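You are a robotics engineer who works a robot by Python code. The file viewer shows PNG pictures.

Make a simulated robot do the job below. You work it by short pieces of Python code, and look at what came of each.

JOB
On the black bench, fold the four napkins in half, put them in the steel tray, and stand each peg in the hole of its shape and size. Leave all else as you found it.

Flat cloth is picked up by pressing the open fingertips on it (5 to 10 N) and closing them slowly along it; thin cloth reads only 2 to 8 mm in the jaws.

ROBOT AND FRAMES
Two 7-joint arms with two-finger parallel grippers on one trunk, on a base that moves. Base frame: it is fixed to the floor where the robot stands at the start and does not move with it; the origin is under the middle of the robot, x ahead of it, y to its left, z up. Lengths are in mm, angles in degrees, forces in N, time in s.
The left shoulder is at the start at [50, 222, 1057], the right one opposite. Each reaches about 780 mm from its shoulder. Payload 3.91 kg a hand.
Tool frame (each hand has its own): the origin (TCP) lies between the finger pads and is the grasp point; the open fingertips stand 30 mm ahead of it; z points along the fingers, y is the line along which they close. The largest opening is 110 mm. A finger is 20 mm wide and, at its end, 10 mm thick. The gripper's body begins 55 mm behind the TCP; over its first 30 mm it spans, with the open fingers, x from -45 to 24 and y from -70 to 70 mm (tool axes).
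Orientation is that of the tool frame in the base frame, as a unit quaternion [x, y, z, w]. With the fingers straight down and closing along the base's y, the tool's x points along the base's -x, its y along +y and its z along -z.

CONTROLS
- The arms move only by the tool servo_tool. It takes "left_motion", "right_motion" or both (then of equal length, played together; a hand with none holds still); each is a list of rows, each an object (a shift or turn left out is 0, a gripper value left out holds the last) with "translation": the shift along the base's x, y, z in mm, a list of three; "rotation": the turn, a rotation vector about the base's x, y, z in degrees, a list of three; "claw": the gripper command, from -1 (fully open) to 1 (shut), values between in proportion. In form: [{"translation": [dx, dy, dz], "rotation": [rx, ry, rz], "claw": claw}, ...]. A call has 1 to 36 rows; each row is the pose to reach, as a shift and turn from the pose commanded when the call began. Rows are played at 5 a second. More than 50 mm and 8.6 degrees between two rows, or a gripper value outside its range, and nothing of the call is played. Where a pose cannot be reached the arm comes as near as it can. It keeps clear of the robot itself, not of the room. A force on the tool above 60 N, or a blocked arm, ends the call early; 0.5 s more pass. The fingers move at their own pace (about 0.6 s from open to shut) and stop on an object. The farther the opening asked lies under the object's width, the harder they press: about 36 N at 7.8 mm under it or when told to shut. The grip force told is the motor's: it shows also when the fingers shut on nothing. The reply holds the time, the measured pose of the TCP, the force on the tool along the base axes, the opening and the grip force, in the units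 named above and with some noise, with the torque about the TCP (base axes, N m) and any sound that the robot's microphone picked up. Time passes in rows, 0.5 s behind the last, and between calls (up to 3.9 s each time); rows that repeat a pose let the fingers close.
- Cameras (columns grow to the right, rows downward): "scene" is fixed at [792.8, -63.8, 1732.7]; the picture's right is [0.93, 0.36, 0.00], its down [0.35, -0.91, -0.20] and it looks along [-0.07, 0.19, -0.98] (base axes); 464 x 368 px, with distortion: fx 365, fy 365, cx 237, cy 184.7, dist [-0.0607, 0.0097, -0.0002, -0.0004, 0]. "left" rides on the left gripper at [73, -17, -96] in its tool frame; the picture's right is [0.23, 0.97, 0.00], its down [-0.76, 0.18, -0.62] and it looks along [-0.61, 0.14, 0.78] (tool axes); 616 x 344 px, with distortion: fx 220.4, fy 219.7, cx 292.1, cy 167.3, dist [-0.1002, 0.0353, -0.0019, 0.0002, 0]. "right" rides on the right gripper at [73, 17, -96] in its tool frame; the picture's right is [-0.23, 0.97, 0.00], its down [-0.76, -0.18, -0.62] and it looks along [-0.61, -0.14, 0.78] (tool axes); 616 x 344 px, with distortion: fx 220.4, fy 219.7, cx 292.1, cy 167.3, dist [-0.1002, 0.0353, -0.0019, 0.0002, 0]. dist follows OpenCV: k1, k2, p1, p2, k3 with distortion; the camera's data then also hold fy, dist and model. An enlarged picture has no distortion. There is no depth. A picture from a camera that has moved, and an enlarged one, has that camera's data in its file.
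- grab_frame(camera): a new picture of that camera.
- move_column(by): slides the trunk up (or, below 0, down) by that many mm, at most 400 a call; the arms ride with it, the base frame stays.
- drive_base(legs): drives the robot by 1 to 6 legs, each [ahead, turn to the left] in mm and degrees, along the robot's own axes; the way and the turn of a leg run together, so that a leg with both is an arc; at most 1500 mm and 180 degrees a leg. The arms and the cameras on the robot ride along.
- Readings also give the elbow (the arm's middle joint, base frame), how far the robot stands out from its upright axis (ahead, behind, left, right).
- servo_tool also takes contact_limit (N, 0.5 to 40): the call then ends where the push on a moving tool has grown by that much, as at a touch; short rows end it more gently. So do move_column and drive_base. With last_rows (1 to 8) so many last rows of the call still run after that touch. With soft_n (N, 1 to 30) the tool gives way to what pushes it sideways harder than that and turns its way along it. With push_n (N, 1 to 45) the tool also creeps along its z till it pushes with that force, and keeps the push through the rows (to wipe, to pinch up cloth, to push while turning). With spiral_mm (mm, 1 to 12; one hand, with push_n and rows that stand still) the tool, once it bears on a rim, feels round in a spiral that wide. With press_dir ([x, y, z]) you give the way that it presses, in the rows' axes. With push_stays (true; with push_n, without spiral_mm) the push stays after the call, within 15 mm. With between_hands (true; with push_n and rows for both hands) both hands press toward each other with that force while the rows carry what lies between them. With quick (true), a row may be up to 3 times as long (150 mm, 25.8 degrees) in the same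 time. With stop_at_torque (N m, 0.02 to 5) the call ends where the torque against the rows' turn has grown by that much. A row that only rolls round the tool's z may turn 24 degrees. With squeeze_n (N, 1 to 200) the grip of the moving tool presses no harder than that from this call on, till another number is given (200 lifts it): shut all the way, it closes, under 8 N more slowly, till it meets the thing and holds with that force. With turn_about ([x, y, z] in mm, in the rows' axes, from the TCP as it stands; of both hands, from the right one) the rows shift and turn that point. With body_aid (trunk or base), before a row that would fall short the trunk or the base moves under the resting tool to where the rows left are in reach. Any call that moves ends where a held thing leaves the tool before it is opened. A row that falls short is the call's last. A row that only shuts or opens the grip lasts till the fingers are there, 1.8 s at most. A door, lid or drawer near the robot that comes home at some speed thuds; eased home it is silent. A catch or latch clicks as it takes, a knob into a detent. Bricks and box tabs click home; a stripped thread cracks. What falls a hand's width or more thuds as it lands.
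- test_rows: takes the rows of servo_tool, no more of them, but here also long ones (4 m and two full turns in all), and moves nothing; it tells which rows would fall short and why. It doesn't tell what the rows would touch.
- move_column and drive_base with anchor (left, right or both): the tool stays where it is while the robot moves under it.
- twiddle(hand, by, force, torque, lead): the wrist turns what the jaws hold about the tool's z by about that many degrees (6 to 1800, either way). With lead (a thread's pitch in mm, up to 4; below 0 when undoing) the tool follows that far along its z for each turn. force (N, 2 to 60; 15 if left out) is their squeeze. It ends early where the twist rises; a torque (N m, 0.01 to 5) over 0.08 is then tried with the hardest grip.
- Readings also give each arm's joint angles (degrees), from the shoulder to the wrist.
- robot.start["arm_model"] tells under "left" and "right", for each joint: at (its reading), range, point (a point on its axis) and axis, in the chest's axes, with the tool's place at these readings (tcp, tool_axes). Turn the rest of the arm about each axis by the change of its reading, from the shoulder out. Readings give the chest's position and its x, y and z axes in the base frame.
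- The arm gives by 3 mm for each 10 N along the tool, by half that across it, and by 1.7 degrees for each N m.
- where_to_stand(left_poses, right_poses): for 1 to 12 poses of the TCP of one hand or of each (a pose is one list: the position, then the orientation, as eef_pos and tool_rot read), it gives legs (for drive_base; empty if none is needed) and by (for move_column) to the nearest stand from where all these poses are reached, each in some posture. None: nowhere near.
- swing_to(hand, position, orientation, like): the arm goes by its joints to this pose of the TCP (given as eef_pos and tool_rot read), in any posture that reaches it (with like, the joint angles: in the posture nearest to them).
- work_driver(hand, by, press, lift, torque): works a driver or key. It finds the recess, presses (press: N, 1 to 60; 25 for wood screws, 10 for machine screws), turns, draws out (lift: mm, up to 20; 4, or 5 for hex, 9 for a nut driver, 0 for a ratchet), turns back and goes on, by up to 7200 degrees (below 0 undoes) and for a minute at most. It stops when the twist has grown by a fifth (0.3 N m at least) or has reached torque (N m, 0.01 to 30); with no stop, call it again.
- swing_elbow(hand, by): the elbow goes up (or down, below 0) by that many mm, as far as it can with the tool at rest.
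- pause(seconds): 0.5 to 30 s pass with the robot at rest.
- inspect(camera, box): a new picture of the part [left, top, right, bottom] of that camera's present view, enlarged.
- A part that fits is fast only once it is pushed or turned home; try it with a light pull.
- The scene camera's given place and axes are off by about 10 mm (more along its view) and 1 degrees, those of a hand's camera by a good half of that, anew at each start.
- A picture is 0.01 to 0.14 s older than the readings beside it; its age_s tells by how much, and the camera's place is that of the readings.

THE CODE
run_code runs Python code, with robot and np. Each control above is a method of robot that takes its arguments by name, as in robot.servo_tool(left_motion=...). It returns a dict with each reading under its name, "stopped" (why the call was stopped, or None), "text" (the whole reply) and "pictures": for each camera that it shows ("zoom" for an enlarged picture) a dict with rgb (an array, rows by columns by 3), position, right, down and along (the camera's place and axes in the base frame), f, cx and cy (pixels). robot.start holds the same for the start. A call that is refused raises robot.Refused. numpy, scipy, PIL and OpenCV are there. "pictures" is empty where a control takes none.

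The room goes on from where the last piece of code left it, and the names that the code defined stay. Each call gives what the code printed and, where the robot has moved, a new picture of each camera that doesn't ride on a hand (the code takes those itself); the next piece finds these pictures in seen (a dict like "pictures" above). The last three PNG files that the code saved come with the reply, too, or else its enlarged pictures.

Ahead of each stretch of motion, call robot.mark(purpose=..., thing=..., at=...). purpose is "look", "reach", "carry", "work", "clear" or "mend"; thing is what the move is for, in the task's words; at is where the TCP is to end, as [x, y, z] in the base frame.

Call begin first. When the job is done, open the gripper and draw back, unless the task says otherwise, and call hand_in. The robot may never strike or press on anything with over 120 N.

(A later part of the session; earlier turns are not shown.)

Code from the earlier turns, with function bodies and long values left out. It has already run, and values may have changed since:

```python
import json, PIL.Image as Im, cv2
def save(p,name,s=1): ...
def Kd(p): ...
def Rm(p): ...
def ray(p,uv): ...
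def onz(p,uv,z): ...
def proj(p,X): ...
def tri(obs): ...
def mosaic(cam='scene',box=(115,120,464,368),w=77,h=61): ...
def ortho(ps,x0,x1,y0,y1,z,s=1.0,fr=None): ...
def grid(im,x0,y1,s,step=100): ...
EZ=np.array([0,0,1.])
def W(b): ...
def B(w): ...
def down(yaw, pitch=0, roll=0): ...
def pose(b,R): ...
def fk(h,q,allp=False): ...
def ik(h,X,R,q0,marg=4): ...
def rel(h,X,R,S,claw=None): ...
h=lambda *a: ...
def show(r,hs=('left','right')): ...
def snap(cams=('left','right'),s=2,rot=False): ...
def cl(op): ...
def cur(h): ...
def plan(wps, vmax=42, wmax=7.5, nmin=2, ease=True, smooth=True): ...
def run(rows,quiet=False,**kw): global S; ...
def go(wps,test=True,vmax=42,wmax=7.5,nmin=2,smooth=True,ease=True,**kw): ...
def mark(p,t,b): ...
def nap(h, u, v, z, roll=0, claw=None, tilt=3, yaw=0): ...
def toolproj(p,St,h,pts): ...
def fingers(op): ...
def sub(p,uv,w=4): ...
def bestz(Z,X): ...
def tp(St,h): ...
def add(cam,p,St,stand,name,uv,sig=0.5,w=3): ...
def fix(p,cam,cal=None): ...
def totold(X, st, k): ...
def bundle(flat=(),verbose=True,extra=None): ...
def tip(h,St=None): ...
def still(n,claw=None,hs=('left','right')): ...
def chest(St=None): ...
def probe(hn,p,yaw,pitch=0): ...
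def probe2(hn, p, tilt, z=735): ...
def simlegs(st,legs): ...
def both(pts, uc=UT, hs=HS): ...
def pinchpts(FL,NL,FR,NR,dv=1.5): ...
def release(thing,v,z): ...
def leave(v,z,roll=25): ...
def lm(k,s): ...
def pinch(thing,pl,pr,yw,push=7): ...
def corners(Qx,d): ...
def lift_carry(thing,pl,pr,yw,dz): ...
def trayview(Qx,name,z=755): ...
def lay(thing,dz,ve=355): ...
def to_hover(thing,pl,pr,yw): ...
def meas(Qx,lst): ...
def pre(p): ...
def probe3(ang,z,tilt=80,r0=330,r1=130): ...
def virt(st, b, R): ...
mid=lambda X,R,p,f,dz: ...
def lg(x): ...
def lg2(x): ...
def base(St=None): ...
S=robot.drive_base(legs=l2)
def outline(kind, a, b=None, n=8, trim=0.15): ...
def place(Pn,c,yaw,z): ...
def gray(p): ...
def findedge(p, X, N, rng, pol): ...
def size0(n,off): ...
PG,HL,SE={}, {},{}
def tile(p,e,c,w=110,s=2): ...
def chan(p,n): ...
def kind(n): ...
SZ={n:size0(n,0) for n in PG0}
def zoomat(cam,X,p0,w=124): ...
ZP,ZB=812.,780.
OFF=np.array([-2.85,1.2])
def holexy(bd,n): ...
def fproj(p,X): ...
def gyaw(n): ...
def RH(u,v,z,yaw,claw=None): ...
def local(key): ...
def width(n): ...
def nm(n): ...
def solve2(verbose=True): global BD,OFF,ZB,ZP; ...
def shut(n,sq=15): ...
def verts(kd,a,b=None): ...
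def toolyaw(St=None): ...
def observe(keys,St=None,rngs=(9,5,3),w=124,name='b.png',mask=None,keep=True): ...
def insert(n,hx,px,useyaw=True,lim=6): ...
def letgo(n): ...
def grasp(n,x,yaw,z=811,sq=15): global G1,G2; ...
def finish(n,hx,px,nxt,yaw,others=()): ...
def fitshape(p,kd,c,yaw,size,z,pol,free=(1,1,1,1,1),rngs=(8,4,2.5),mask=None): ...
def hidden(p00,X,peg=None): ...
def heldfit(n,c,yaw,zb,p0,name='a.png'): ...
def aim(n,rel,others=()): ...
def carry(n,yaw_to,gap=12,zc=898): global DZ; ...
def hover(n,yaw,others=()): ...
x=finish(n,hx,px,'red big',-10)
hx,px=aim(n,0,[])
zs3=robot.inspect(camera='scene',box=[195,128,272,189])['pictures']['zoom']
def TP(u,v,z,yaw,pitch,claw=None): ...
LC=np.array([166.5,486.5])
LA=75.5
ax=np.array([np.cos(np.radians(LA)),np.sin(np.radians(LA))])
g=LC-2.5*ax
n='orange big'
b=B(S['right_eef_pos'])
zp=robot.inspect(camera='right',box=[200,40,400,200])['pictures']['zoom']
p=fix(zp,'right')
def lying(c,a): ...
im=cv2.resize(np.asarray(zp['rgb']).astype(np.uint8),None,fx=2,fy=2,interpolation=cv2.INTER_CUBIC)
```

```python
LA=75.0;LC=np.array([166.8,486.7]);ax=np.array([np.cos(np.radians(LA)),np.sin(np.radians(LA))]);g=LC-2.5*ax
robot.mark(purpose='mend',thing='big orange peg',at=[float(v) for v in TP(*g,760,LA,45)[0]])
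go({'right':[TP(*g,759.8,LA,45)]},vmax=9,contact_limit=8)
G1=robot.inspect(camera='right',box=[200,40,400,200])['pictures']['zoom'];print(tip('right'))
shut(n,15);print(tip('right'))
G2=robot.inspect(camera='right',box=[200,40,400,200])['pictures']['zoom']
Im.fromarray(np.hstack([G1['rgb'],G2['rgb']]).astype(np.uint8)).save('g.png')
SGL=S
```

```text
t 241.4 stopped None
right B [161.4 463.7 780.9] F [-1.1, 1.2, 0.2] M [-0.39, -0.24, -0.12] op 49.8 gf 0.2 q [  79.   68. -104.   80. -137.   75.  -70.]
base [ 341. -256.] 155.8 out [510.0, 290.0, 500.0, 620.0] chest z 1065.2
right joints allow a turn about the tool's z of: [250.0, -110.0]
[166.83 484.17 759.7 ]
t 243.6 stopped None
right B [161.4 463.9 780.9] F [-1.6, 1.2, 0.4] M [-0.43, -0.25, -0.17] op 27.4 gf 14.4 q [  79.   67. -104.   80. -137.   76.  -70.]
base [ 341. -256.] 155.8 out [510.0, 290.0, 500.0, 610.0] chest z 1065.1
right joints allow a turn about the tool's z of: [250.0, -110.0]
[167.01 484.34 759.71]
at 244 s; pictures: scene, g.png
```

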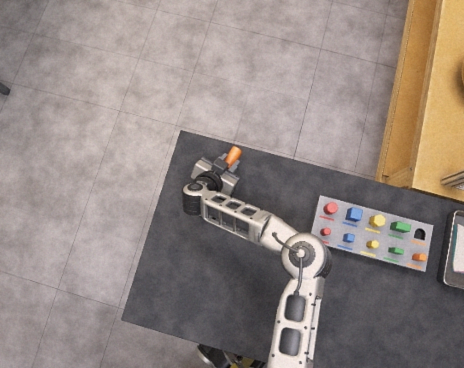

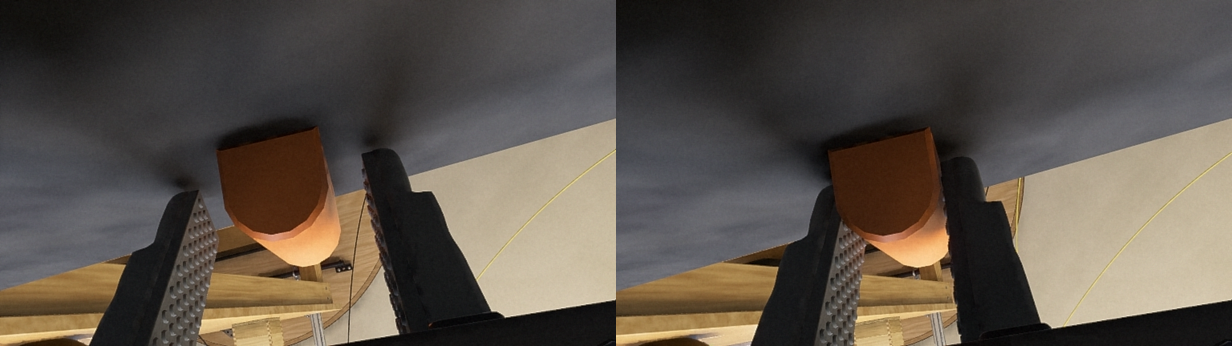

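```python
spot=np.array([230,350.]);Y2=45
robot.mark(purpose='mend',thing='big orange peg',at=[float(v) for v in TP(*spot,783,Y2,-45)[0]])
go({'right':[TP(*g,795,LA,45),TP(*(0.55*g+0.45*spot),825,62,5),TP(*spot,797,Y2,-45)]},vmax=25,wmax=6)
zp=robot.inspect(camera='right',box=[200,40,400,200])['pictures']['zoom'];p=fix(zp,'right')
Xg,Rg=tp(SGL,'right');Xn,Rn=tp(S,'right')
im=cv2.resize(np.asarray(zp['rgb']).astype(np.uint8),None,fx=2,fy=2,interpolation=cv2.INTER_CUBIC)
for L_ in lying(LC,LA):
    Ln=Xn+Rn.apply(Rg.inv().apply(L_-Xg));print(B(Ln.mean(0)));cv2.polylines(im,[np.round(proj(p,Ln)*2+.5).astype(np.int32)],False,(0,255,255),1)
Im.fromarray(im).save('a.png')
zs4=robot.inspect(camera='scene',box=[205,175,282,236])['pictures']['zoom'];save(zs4,'b.png',2)
```

```text
t 247.9 stopped None
right B [244.6 365.6 818.4] F [-1.4, 1.6, -0.2] M [-0.02, 0.13, 0.23] op 27.4 gf 13.8 q [  71.   91.  -96.   68.  -33.   78. -110.]
base [ 341. -256.] 155.8 out [460.0, 290.0, 500.0, 710.0] chest z 1065.2
right joints allow a turn about the tool's z of: [280.0, -60.0]
[237.11 359.6  824.12]
[236.47 359.61 765.93]
at 248 s; pictures: scene, a.png, b.png
```

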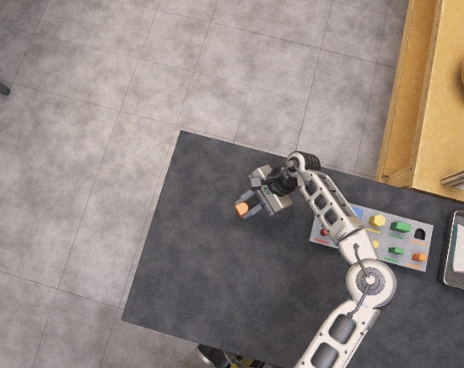

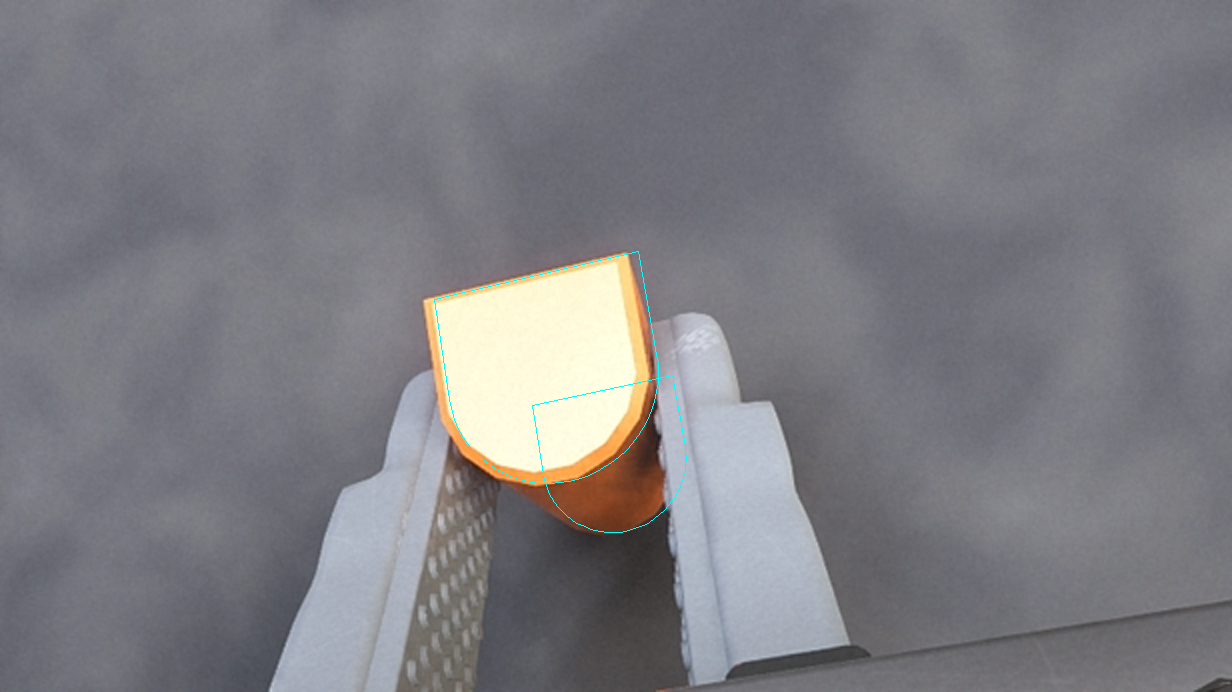

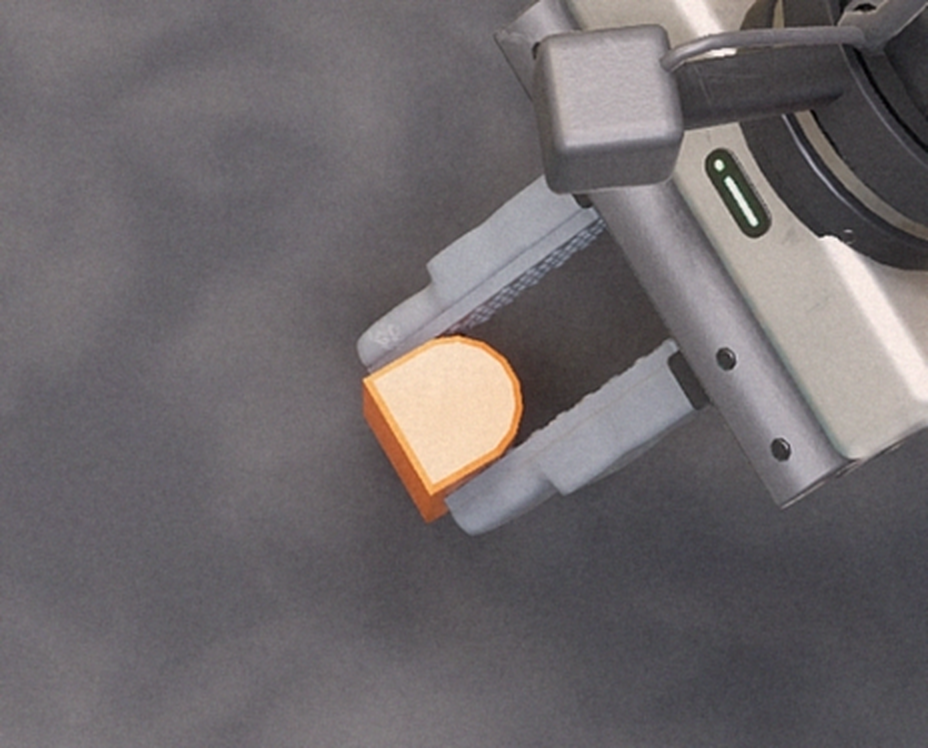

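```python
rows={'right_motion':[dict(translation=[0,0,-d]) for d in (4,8,11,13,14.5,16,17.5,19)]}
run(rows,contact_limit=5);t=tip('right');print(t)
assert 780.5<t[2]<784.5
run({'right_motion':[dict(translation=[0,0,0],claw=cl(o)) for o in (33,48)]},quiet=True)
zp=robot.inspect(camera='right',box=[200,40,400,200])['pictures']['zoom'];p=fix(zp,'right')
hd=np.array([np.cos(np.radians(Y2)),np.sin(np.radians(Y2))]);c0=t[:2]+4.3*hd
y,r,E=fitshape(chan(p,n),'D',c0,Y2-90,SZ[n]+OFF[0],ZP,1,free=(1,1,1,0,0),rngs=(12,5,3));print(c0,y,r,E[2].sum())
Im.fromarray(tile(p,E[0],W((*y[:2],ZP)),260,2)).save('a.png')
```

```text
t 249.8 stopped stopped in row 7 (right hand): the force on the tool changed by as much as was asked; the commanded pose now lies on the row's line, as far along as the tool got
right B [245.3 364.8 805.2] F [-1.6, 1.5, 1.2] M [0.09, 0.01, 0.19] op 27.4 gf 14.6 q [  69.   90.  -97.   67.  -32.   76. -112.]
base [ 341. -256.] 155.8 out [460.0, 290.0, 500.0, 710.0] chest z 1065.1
right joints allow a turn about the tool's z of: [280.0, -60.0]
stopped in row 7 (right hand): the force on the tool changed by as much as was asked; the commanded pose now lies on the row's line, as far along as the tool got
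[230.2  349.7  784.08]
[233.24 352.74] [233.62 351.75 -44.91  25.09  25.09] 0.39152768499361734 40
at 251 s; pictures: scene, a.png
```

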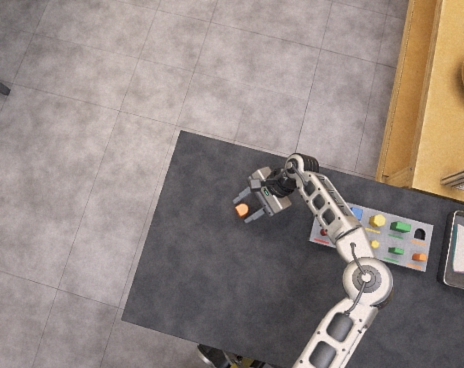

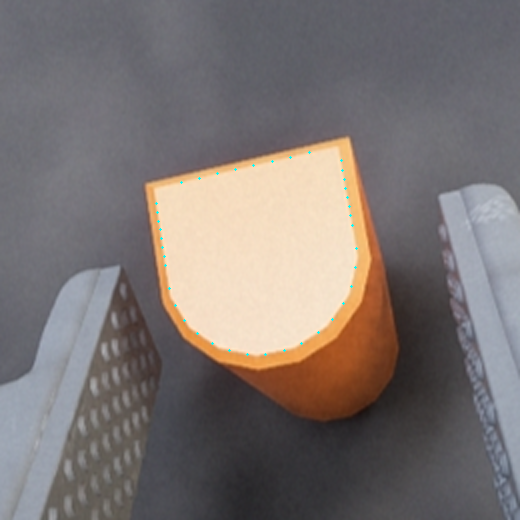

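```python
t=tip('right');yO=y[2]
robot.mark(purpose='mend',thing='big orange peg',at=[float(v) for v in W((*y[:2],870))])
go({'right':[TP(*(t[:2]+24*hd),t[2]+30,Y2,-45),TP(*(t[:2]+30*hd),t[2]+54,Y2-12,-38),RH(*y[:2],872,yO,cl(50))]},vmax=30,wmax=7.5)
p0=robot.grab_frame(camera='right')['pictures']['right'];save(p0,'right.png',2)
p=fix(zoomat('right',W((*y[:2],ZP)),p0),'right')
x,r,E=fitshape(chan(p,n),'D',y[:2],y[2],SZ[n]+OFF[0],ZP,1,free=(1,1,1,0,0),rngs=(9,5,3));print(x,r,E[2].sum())
Im.fromarray(tile(p,E[0],W((*x[:2],ZP)),260,2)).save('a.png')
```

```text
t 254.3 stopped None
right B [233.3 351.8 871.5] F [-0.2, 2.7, 0.1] M [-0.38, 0.01, 0.02] op 48.3 gf 0.1 q [ 60.  92. -62.  98. -89.  88.  27.]
base [ 341. -256.] 155.8 out [460.0, 290.0, 500.0, 580.0] chest z 1065.2
right joints allow a turn about the tool's z of: [140.0, -200.0]
[233.36 353.66 -45.38  25.09  25.09] 0.18817819581371195 26
at 254 s; pictures: scene, right.png, a.png
```

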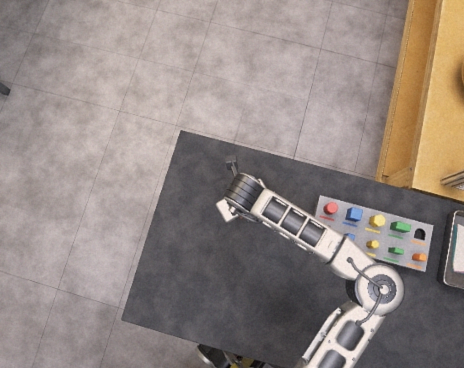

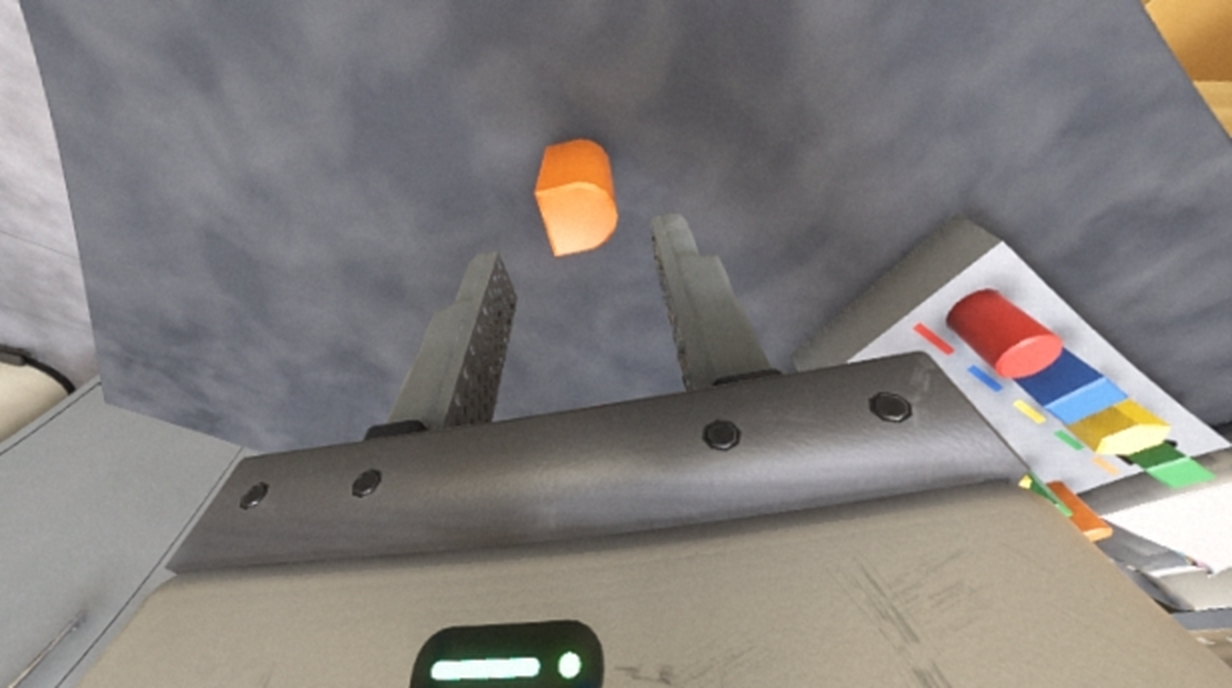

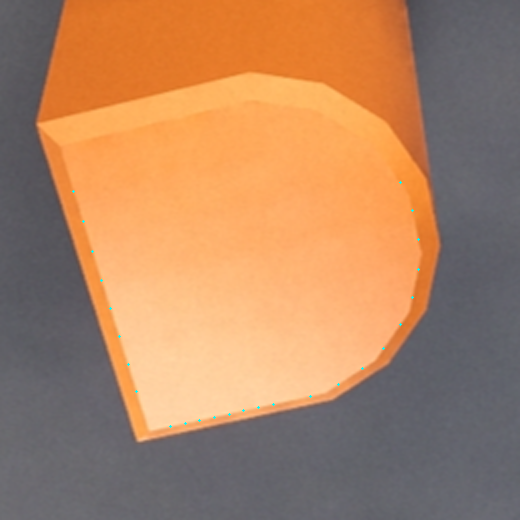

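```python
print(B(S['right_elbow']))
C=np.array(S['chest position']);A=np.array(S['chest axes']).T
def elbow_after(X,R,q0):
    q,e=ik('right',A.T@(X-C),A.T@R.as_matrix(),q0);_,_,pts=fk('right',q,True);return q,e,B(C+A@pts[3])
q=S['right_joint angles']
for w in [RH(*x[:2],811,x[2]),RH(*x[:2],897,x[2]),RH(400,375,897,-30),RH(550,395,897,-15),RH(700,410,897,0),RH(700,410,823,0)]:
    q,e,el=elbow_after(w[0],w[1],q);print(np.round(q),round(e,1),el)
```

```text
[ 500.42  243.59 1070.  ]
[ 55.  91. -67.  96. -91.  78.  27.] 0.0 [ 494.13  246.07 1062.75]
[ 62.  92. -59.  97. -89.  93.  27.] 0.0 [ 499.93  243.74 1071.19]
[ 69. 118. -75. 100. -81.  84. -12.] 0.0 [ 601.28  169.78 1114.56]
[ 74. 129. -85.  85. -80.  84. -53.] 0.0 [ 638.61  121.47 1113.36]
[ 79. 127. -90.  53. -80.  87. -99.] 0.0 [ 636.94  128.45 1096.18]
[  89.  126. -103.   52.  -81.   79.  -99.] 0.0 [ 635.88  132.99 1062.8 ]
at 254 s; pictures: none, as the robot has not moved
```

```python
grasp(n,x,x[2])
carry(n,HL[n][2])
hx,px=aim(n,0,[])
```

```text
t 257.7 stopped None
right B [233.2 353.8 811.3] F [-0.8, 2.0, 1.2] M [-0.35, -0.14, 0.03] op 27.7 gf 14.7 q [ 54.  91. -67.  96. -91.  78.  27.]
base [ 341. -256.] 155.8 out [460.0, 290.0, 500.0, 580.0] chest z 1065.2
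right joints allow a turn about the tool's z of: [140.0, -200.0]
t 261.8 stopped None
right B [701.1 409.6 855.9] F [-0.4, 1.8, -0.2] M [-0.4, -0.23, -0.04] op 27.7 gf 14.4 q [ 82. 127. -98.  53. -77.  81. -98.]
base [ 341. -256.] 155.8 out [460.0, 290.0, 500.0, 820.0] chest z 1065.4
right joints allow a turn about the tool's z of: [280.0, -70.0]
held [702.29 409.89  -0.23] res 0.15 31 38
('h', 'orange big') [701.58 409.73  -0.09] diff [1.1  0.01 0.56] res 0.18 18/40 
right [ 1.96  2.11 -0.61 -0.57 -0.44  0.22] ZP 810.98 ZB 782.64 BD [452.63 412.56  -0.65  62.    62.04] OFF [-2.91  1.08]
nu [array([-0.01, -0.6 ,  0.07, -0.01,  0.  ,  0.  ]), array([ 0.92,  0.11,  0.12, -0.  , -0.02,  0.01])]
rms [0.1 0.3 0.6 0.1 0.1 0.5 0.1 0.5 0.6 0.2]
held [702.28 409.9   -0.22] res 0.12 31 38
hole [701.58 409.75  -0.64 782.76] own fit [701.58 409.73  -0.09  29.07  29.07] peg in tool [-0.84  0.31 61.3 ] corr [-0.7  -0.16 -0.42] tilt [ 0.02 -0.34 -0.  ]
at 262 s; pictures: scene, b.png, a.png, right.png
```

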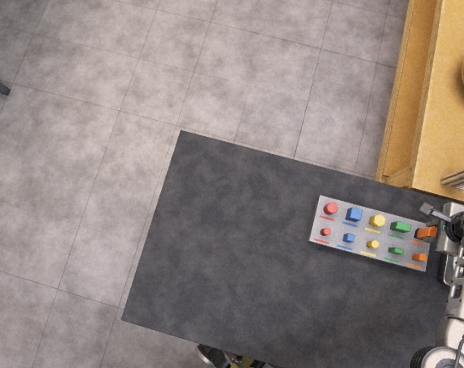

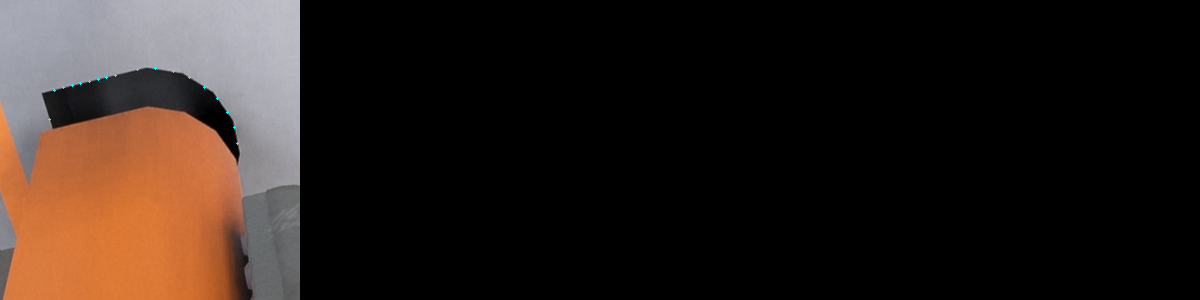

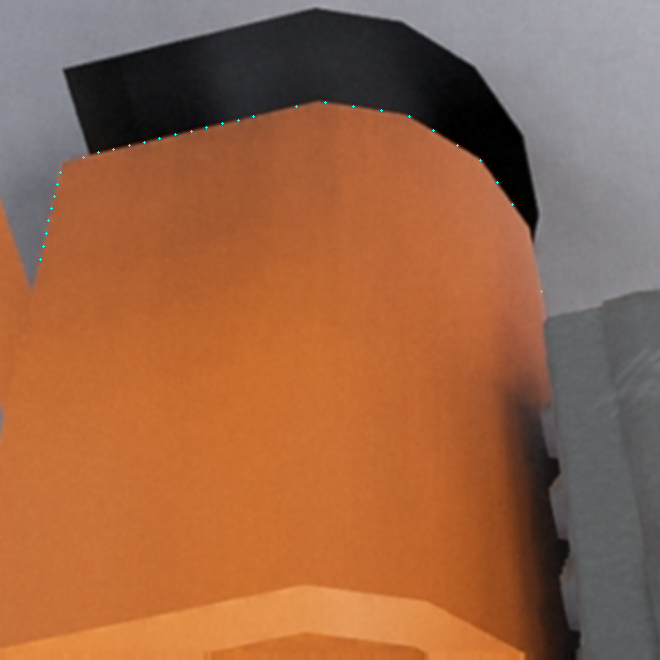

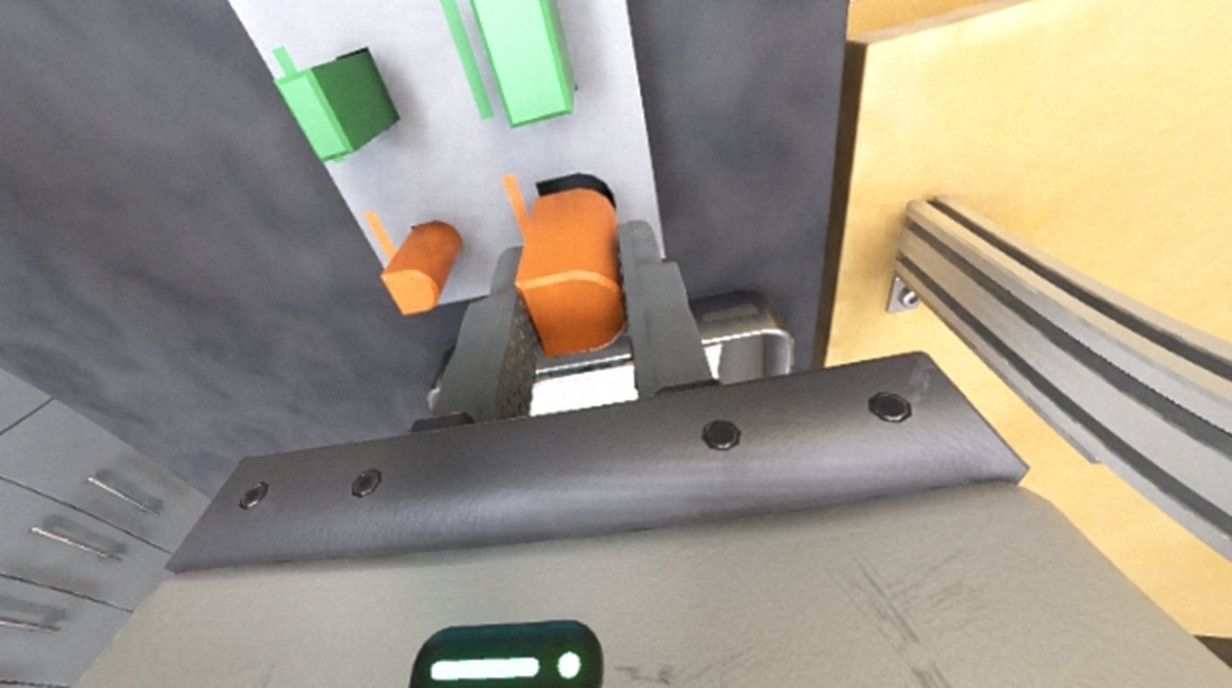

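```python
d=insert(n,hx,px,True)
assert 19.5<d<23.5
letgo(n);b=B(S['right_eef_pos'])
mark('clear',nm(n),(300,270,950))
go({'right':[RH(*b[:2],862,toolyaw()),RH(b[0]-30,b[1]-8,905,0),RH(300,270,950,0,-1)]},vmax=40)
Q=snap(('right',))
z=robot.inspect(camera='scene',box=[300,175,464,305])['pictures']['zoom'];save(z,'a.png',2)
# height of every peg's top, from the scene and the hand camera
zz=[robot.inspect(camera='scene',box=bx)['pictures']['zoom'] for bx in ([305,190,382,251],[360,205,437,266],[305,212,382,273])]
Im.fromarray(grid(ortho([fix(q,'scene') for q in zz],410,740,310,450,ZB-21.2+61,3.6,W),410,450,3.6,50)).save('b.png')
```

```text
t 264.9 stopped stopped in row 12 (right hand): the force on the tool changed by as much as was asked; the commanded pose now lies on the row's line, as far along as the tool got
right B [699.3 410.  822.9] F [-1.6, 1.8, 0.3] M [-0.32, -0.12, 0.01] op 27.7 gf 14.3 q [  86.  126. -105.   52.  -77.   77.  -98.]
base [ 341. -256.] 155.8 out [460.0, 290.0, 500.0, 810.0] chest z 1065.4
right joints allow a turn about the tool's z of: [280.0, -70.0]
stopped in row 12 (right hand): the force on the tool changed by as much as was asked; the commanded pose now lies on the row's line, as far along as the tool got
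peg bottom at 21.0 under the top
t 269.0 stopped None
right B [300.1 269.2 950.5] F [0.1, 2.4, -0.3] M [-0.34, 0.02, -0.04] op 108.7 gf 0.0 q [ 57. 114. -51. 121. -75.  90. -12.]
base [ 341. -256.] 155.8 out [460.0, 290.0, 500.0, 560.0] chest z 1065.5
right joints allow a turn about the tool's z of: [210.0, -160.0]
at 269 s; pictures: scene, right.png, a.png, b.png
```

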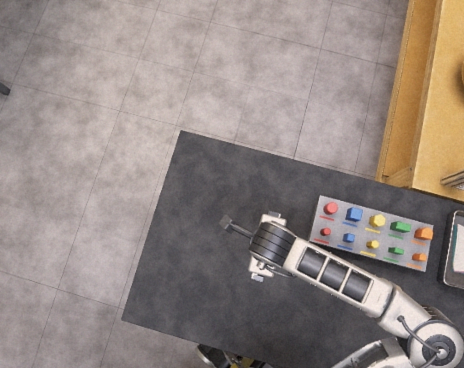

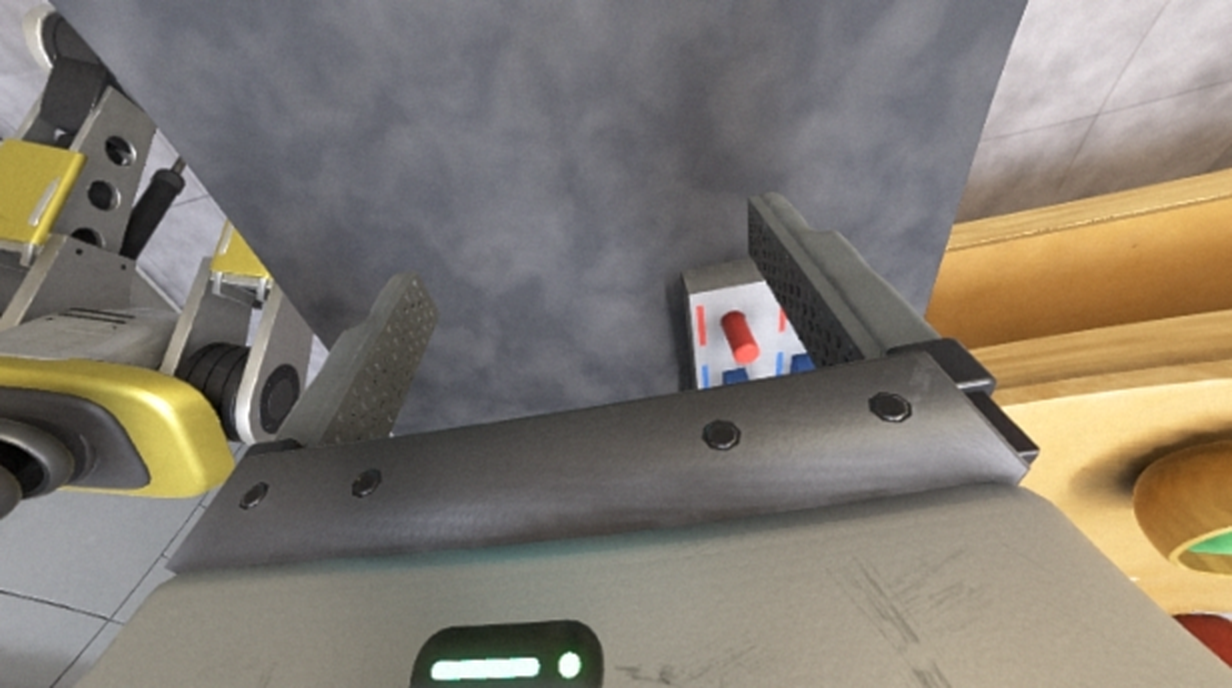

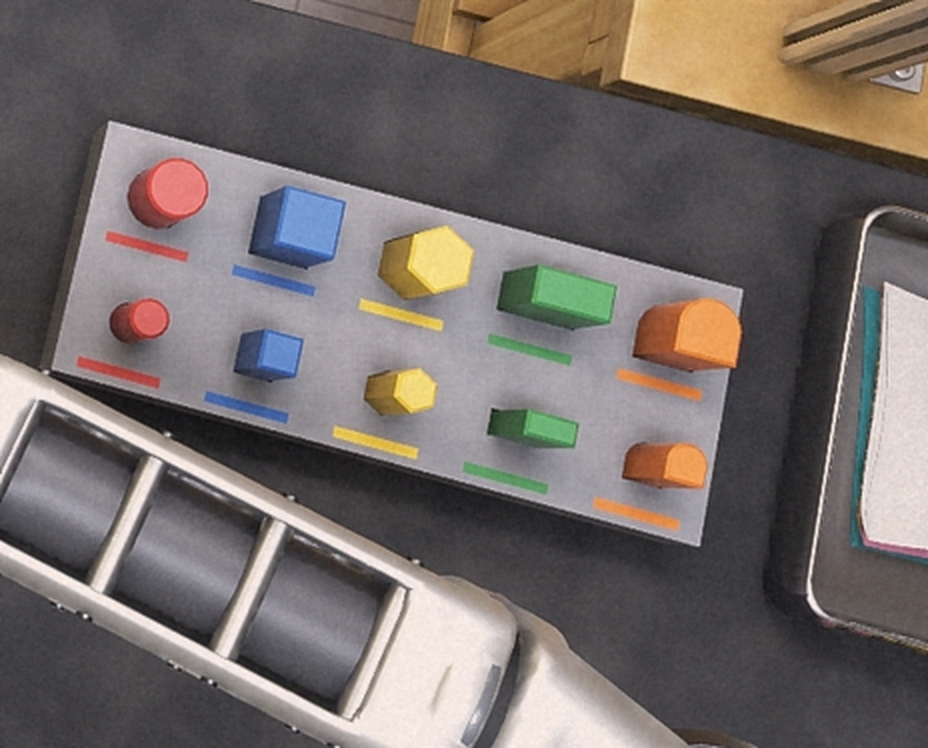

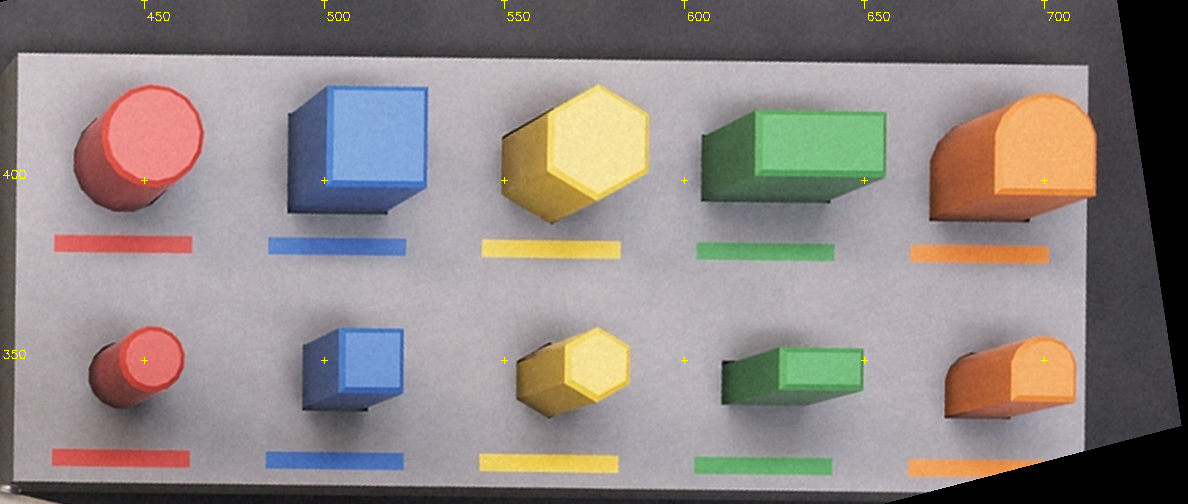

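Request:
hand_in()

```text
Handed in.
```

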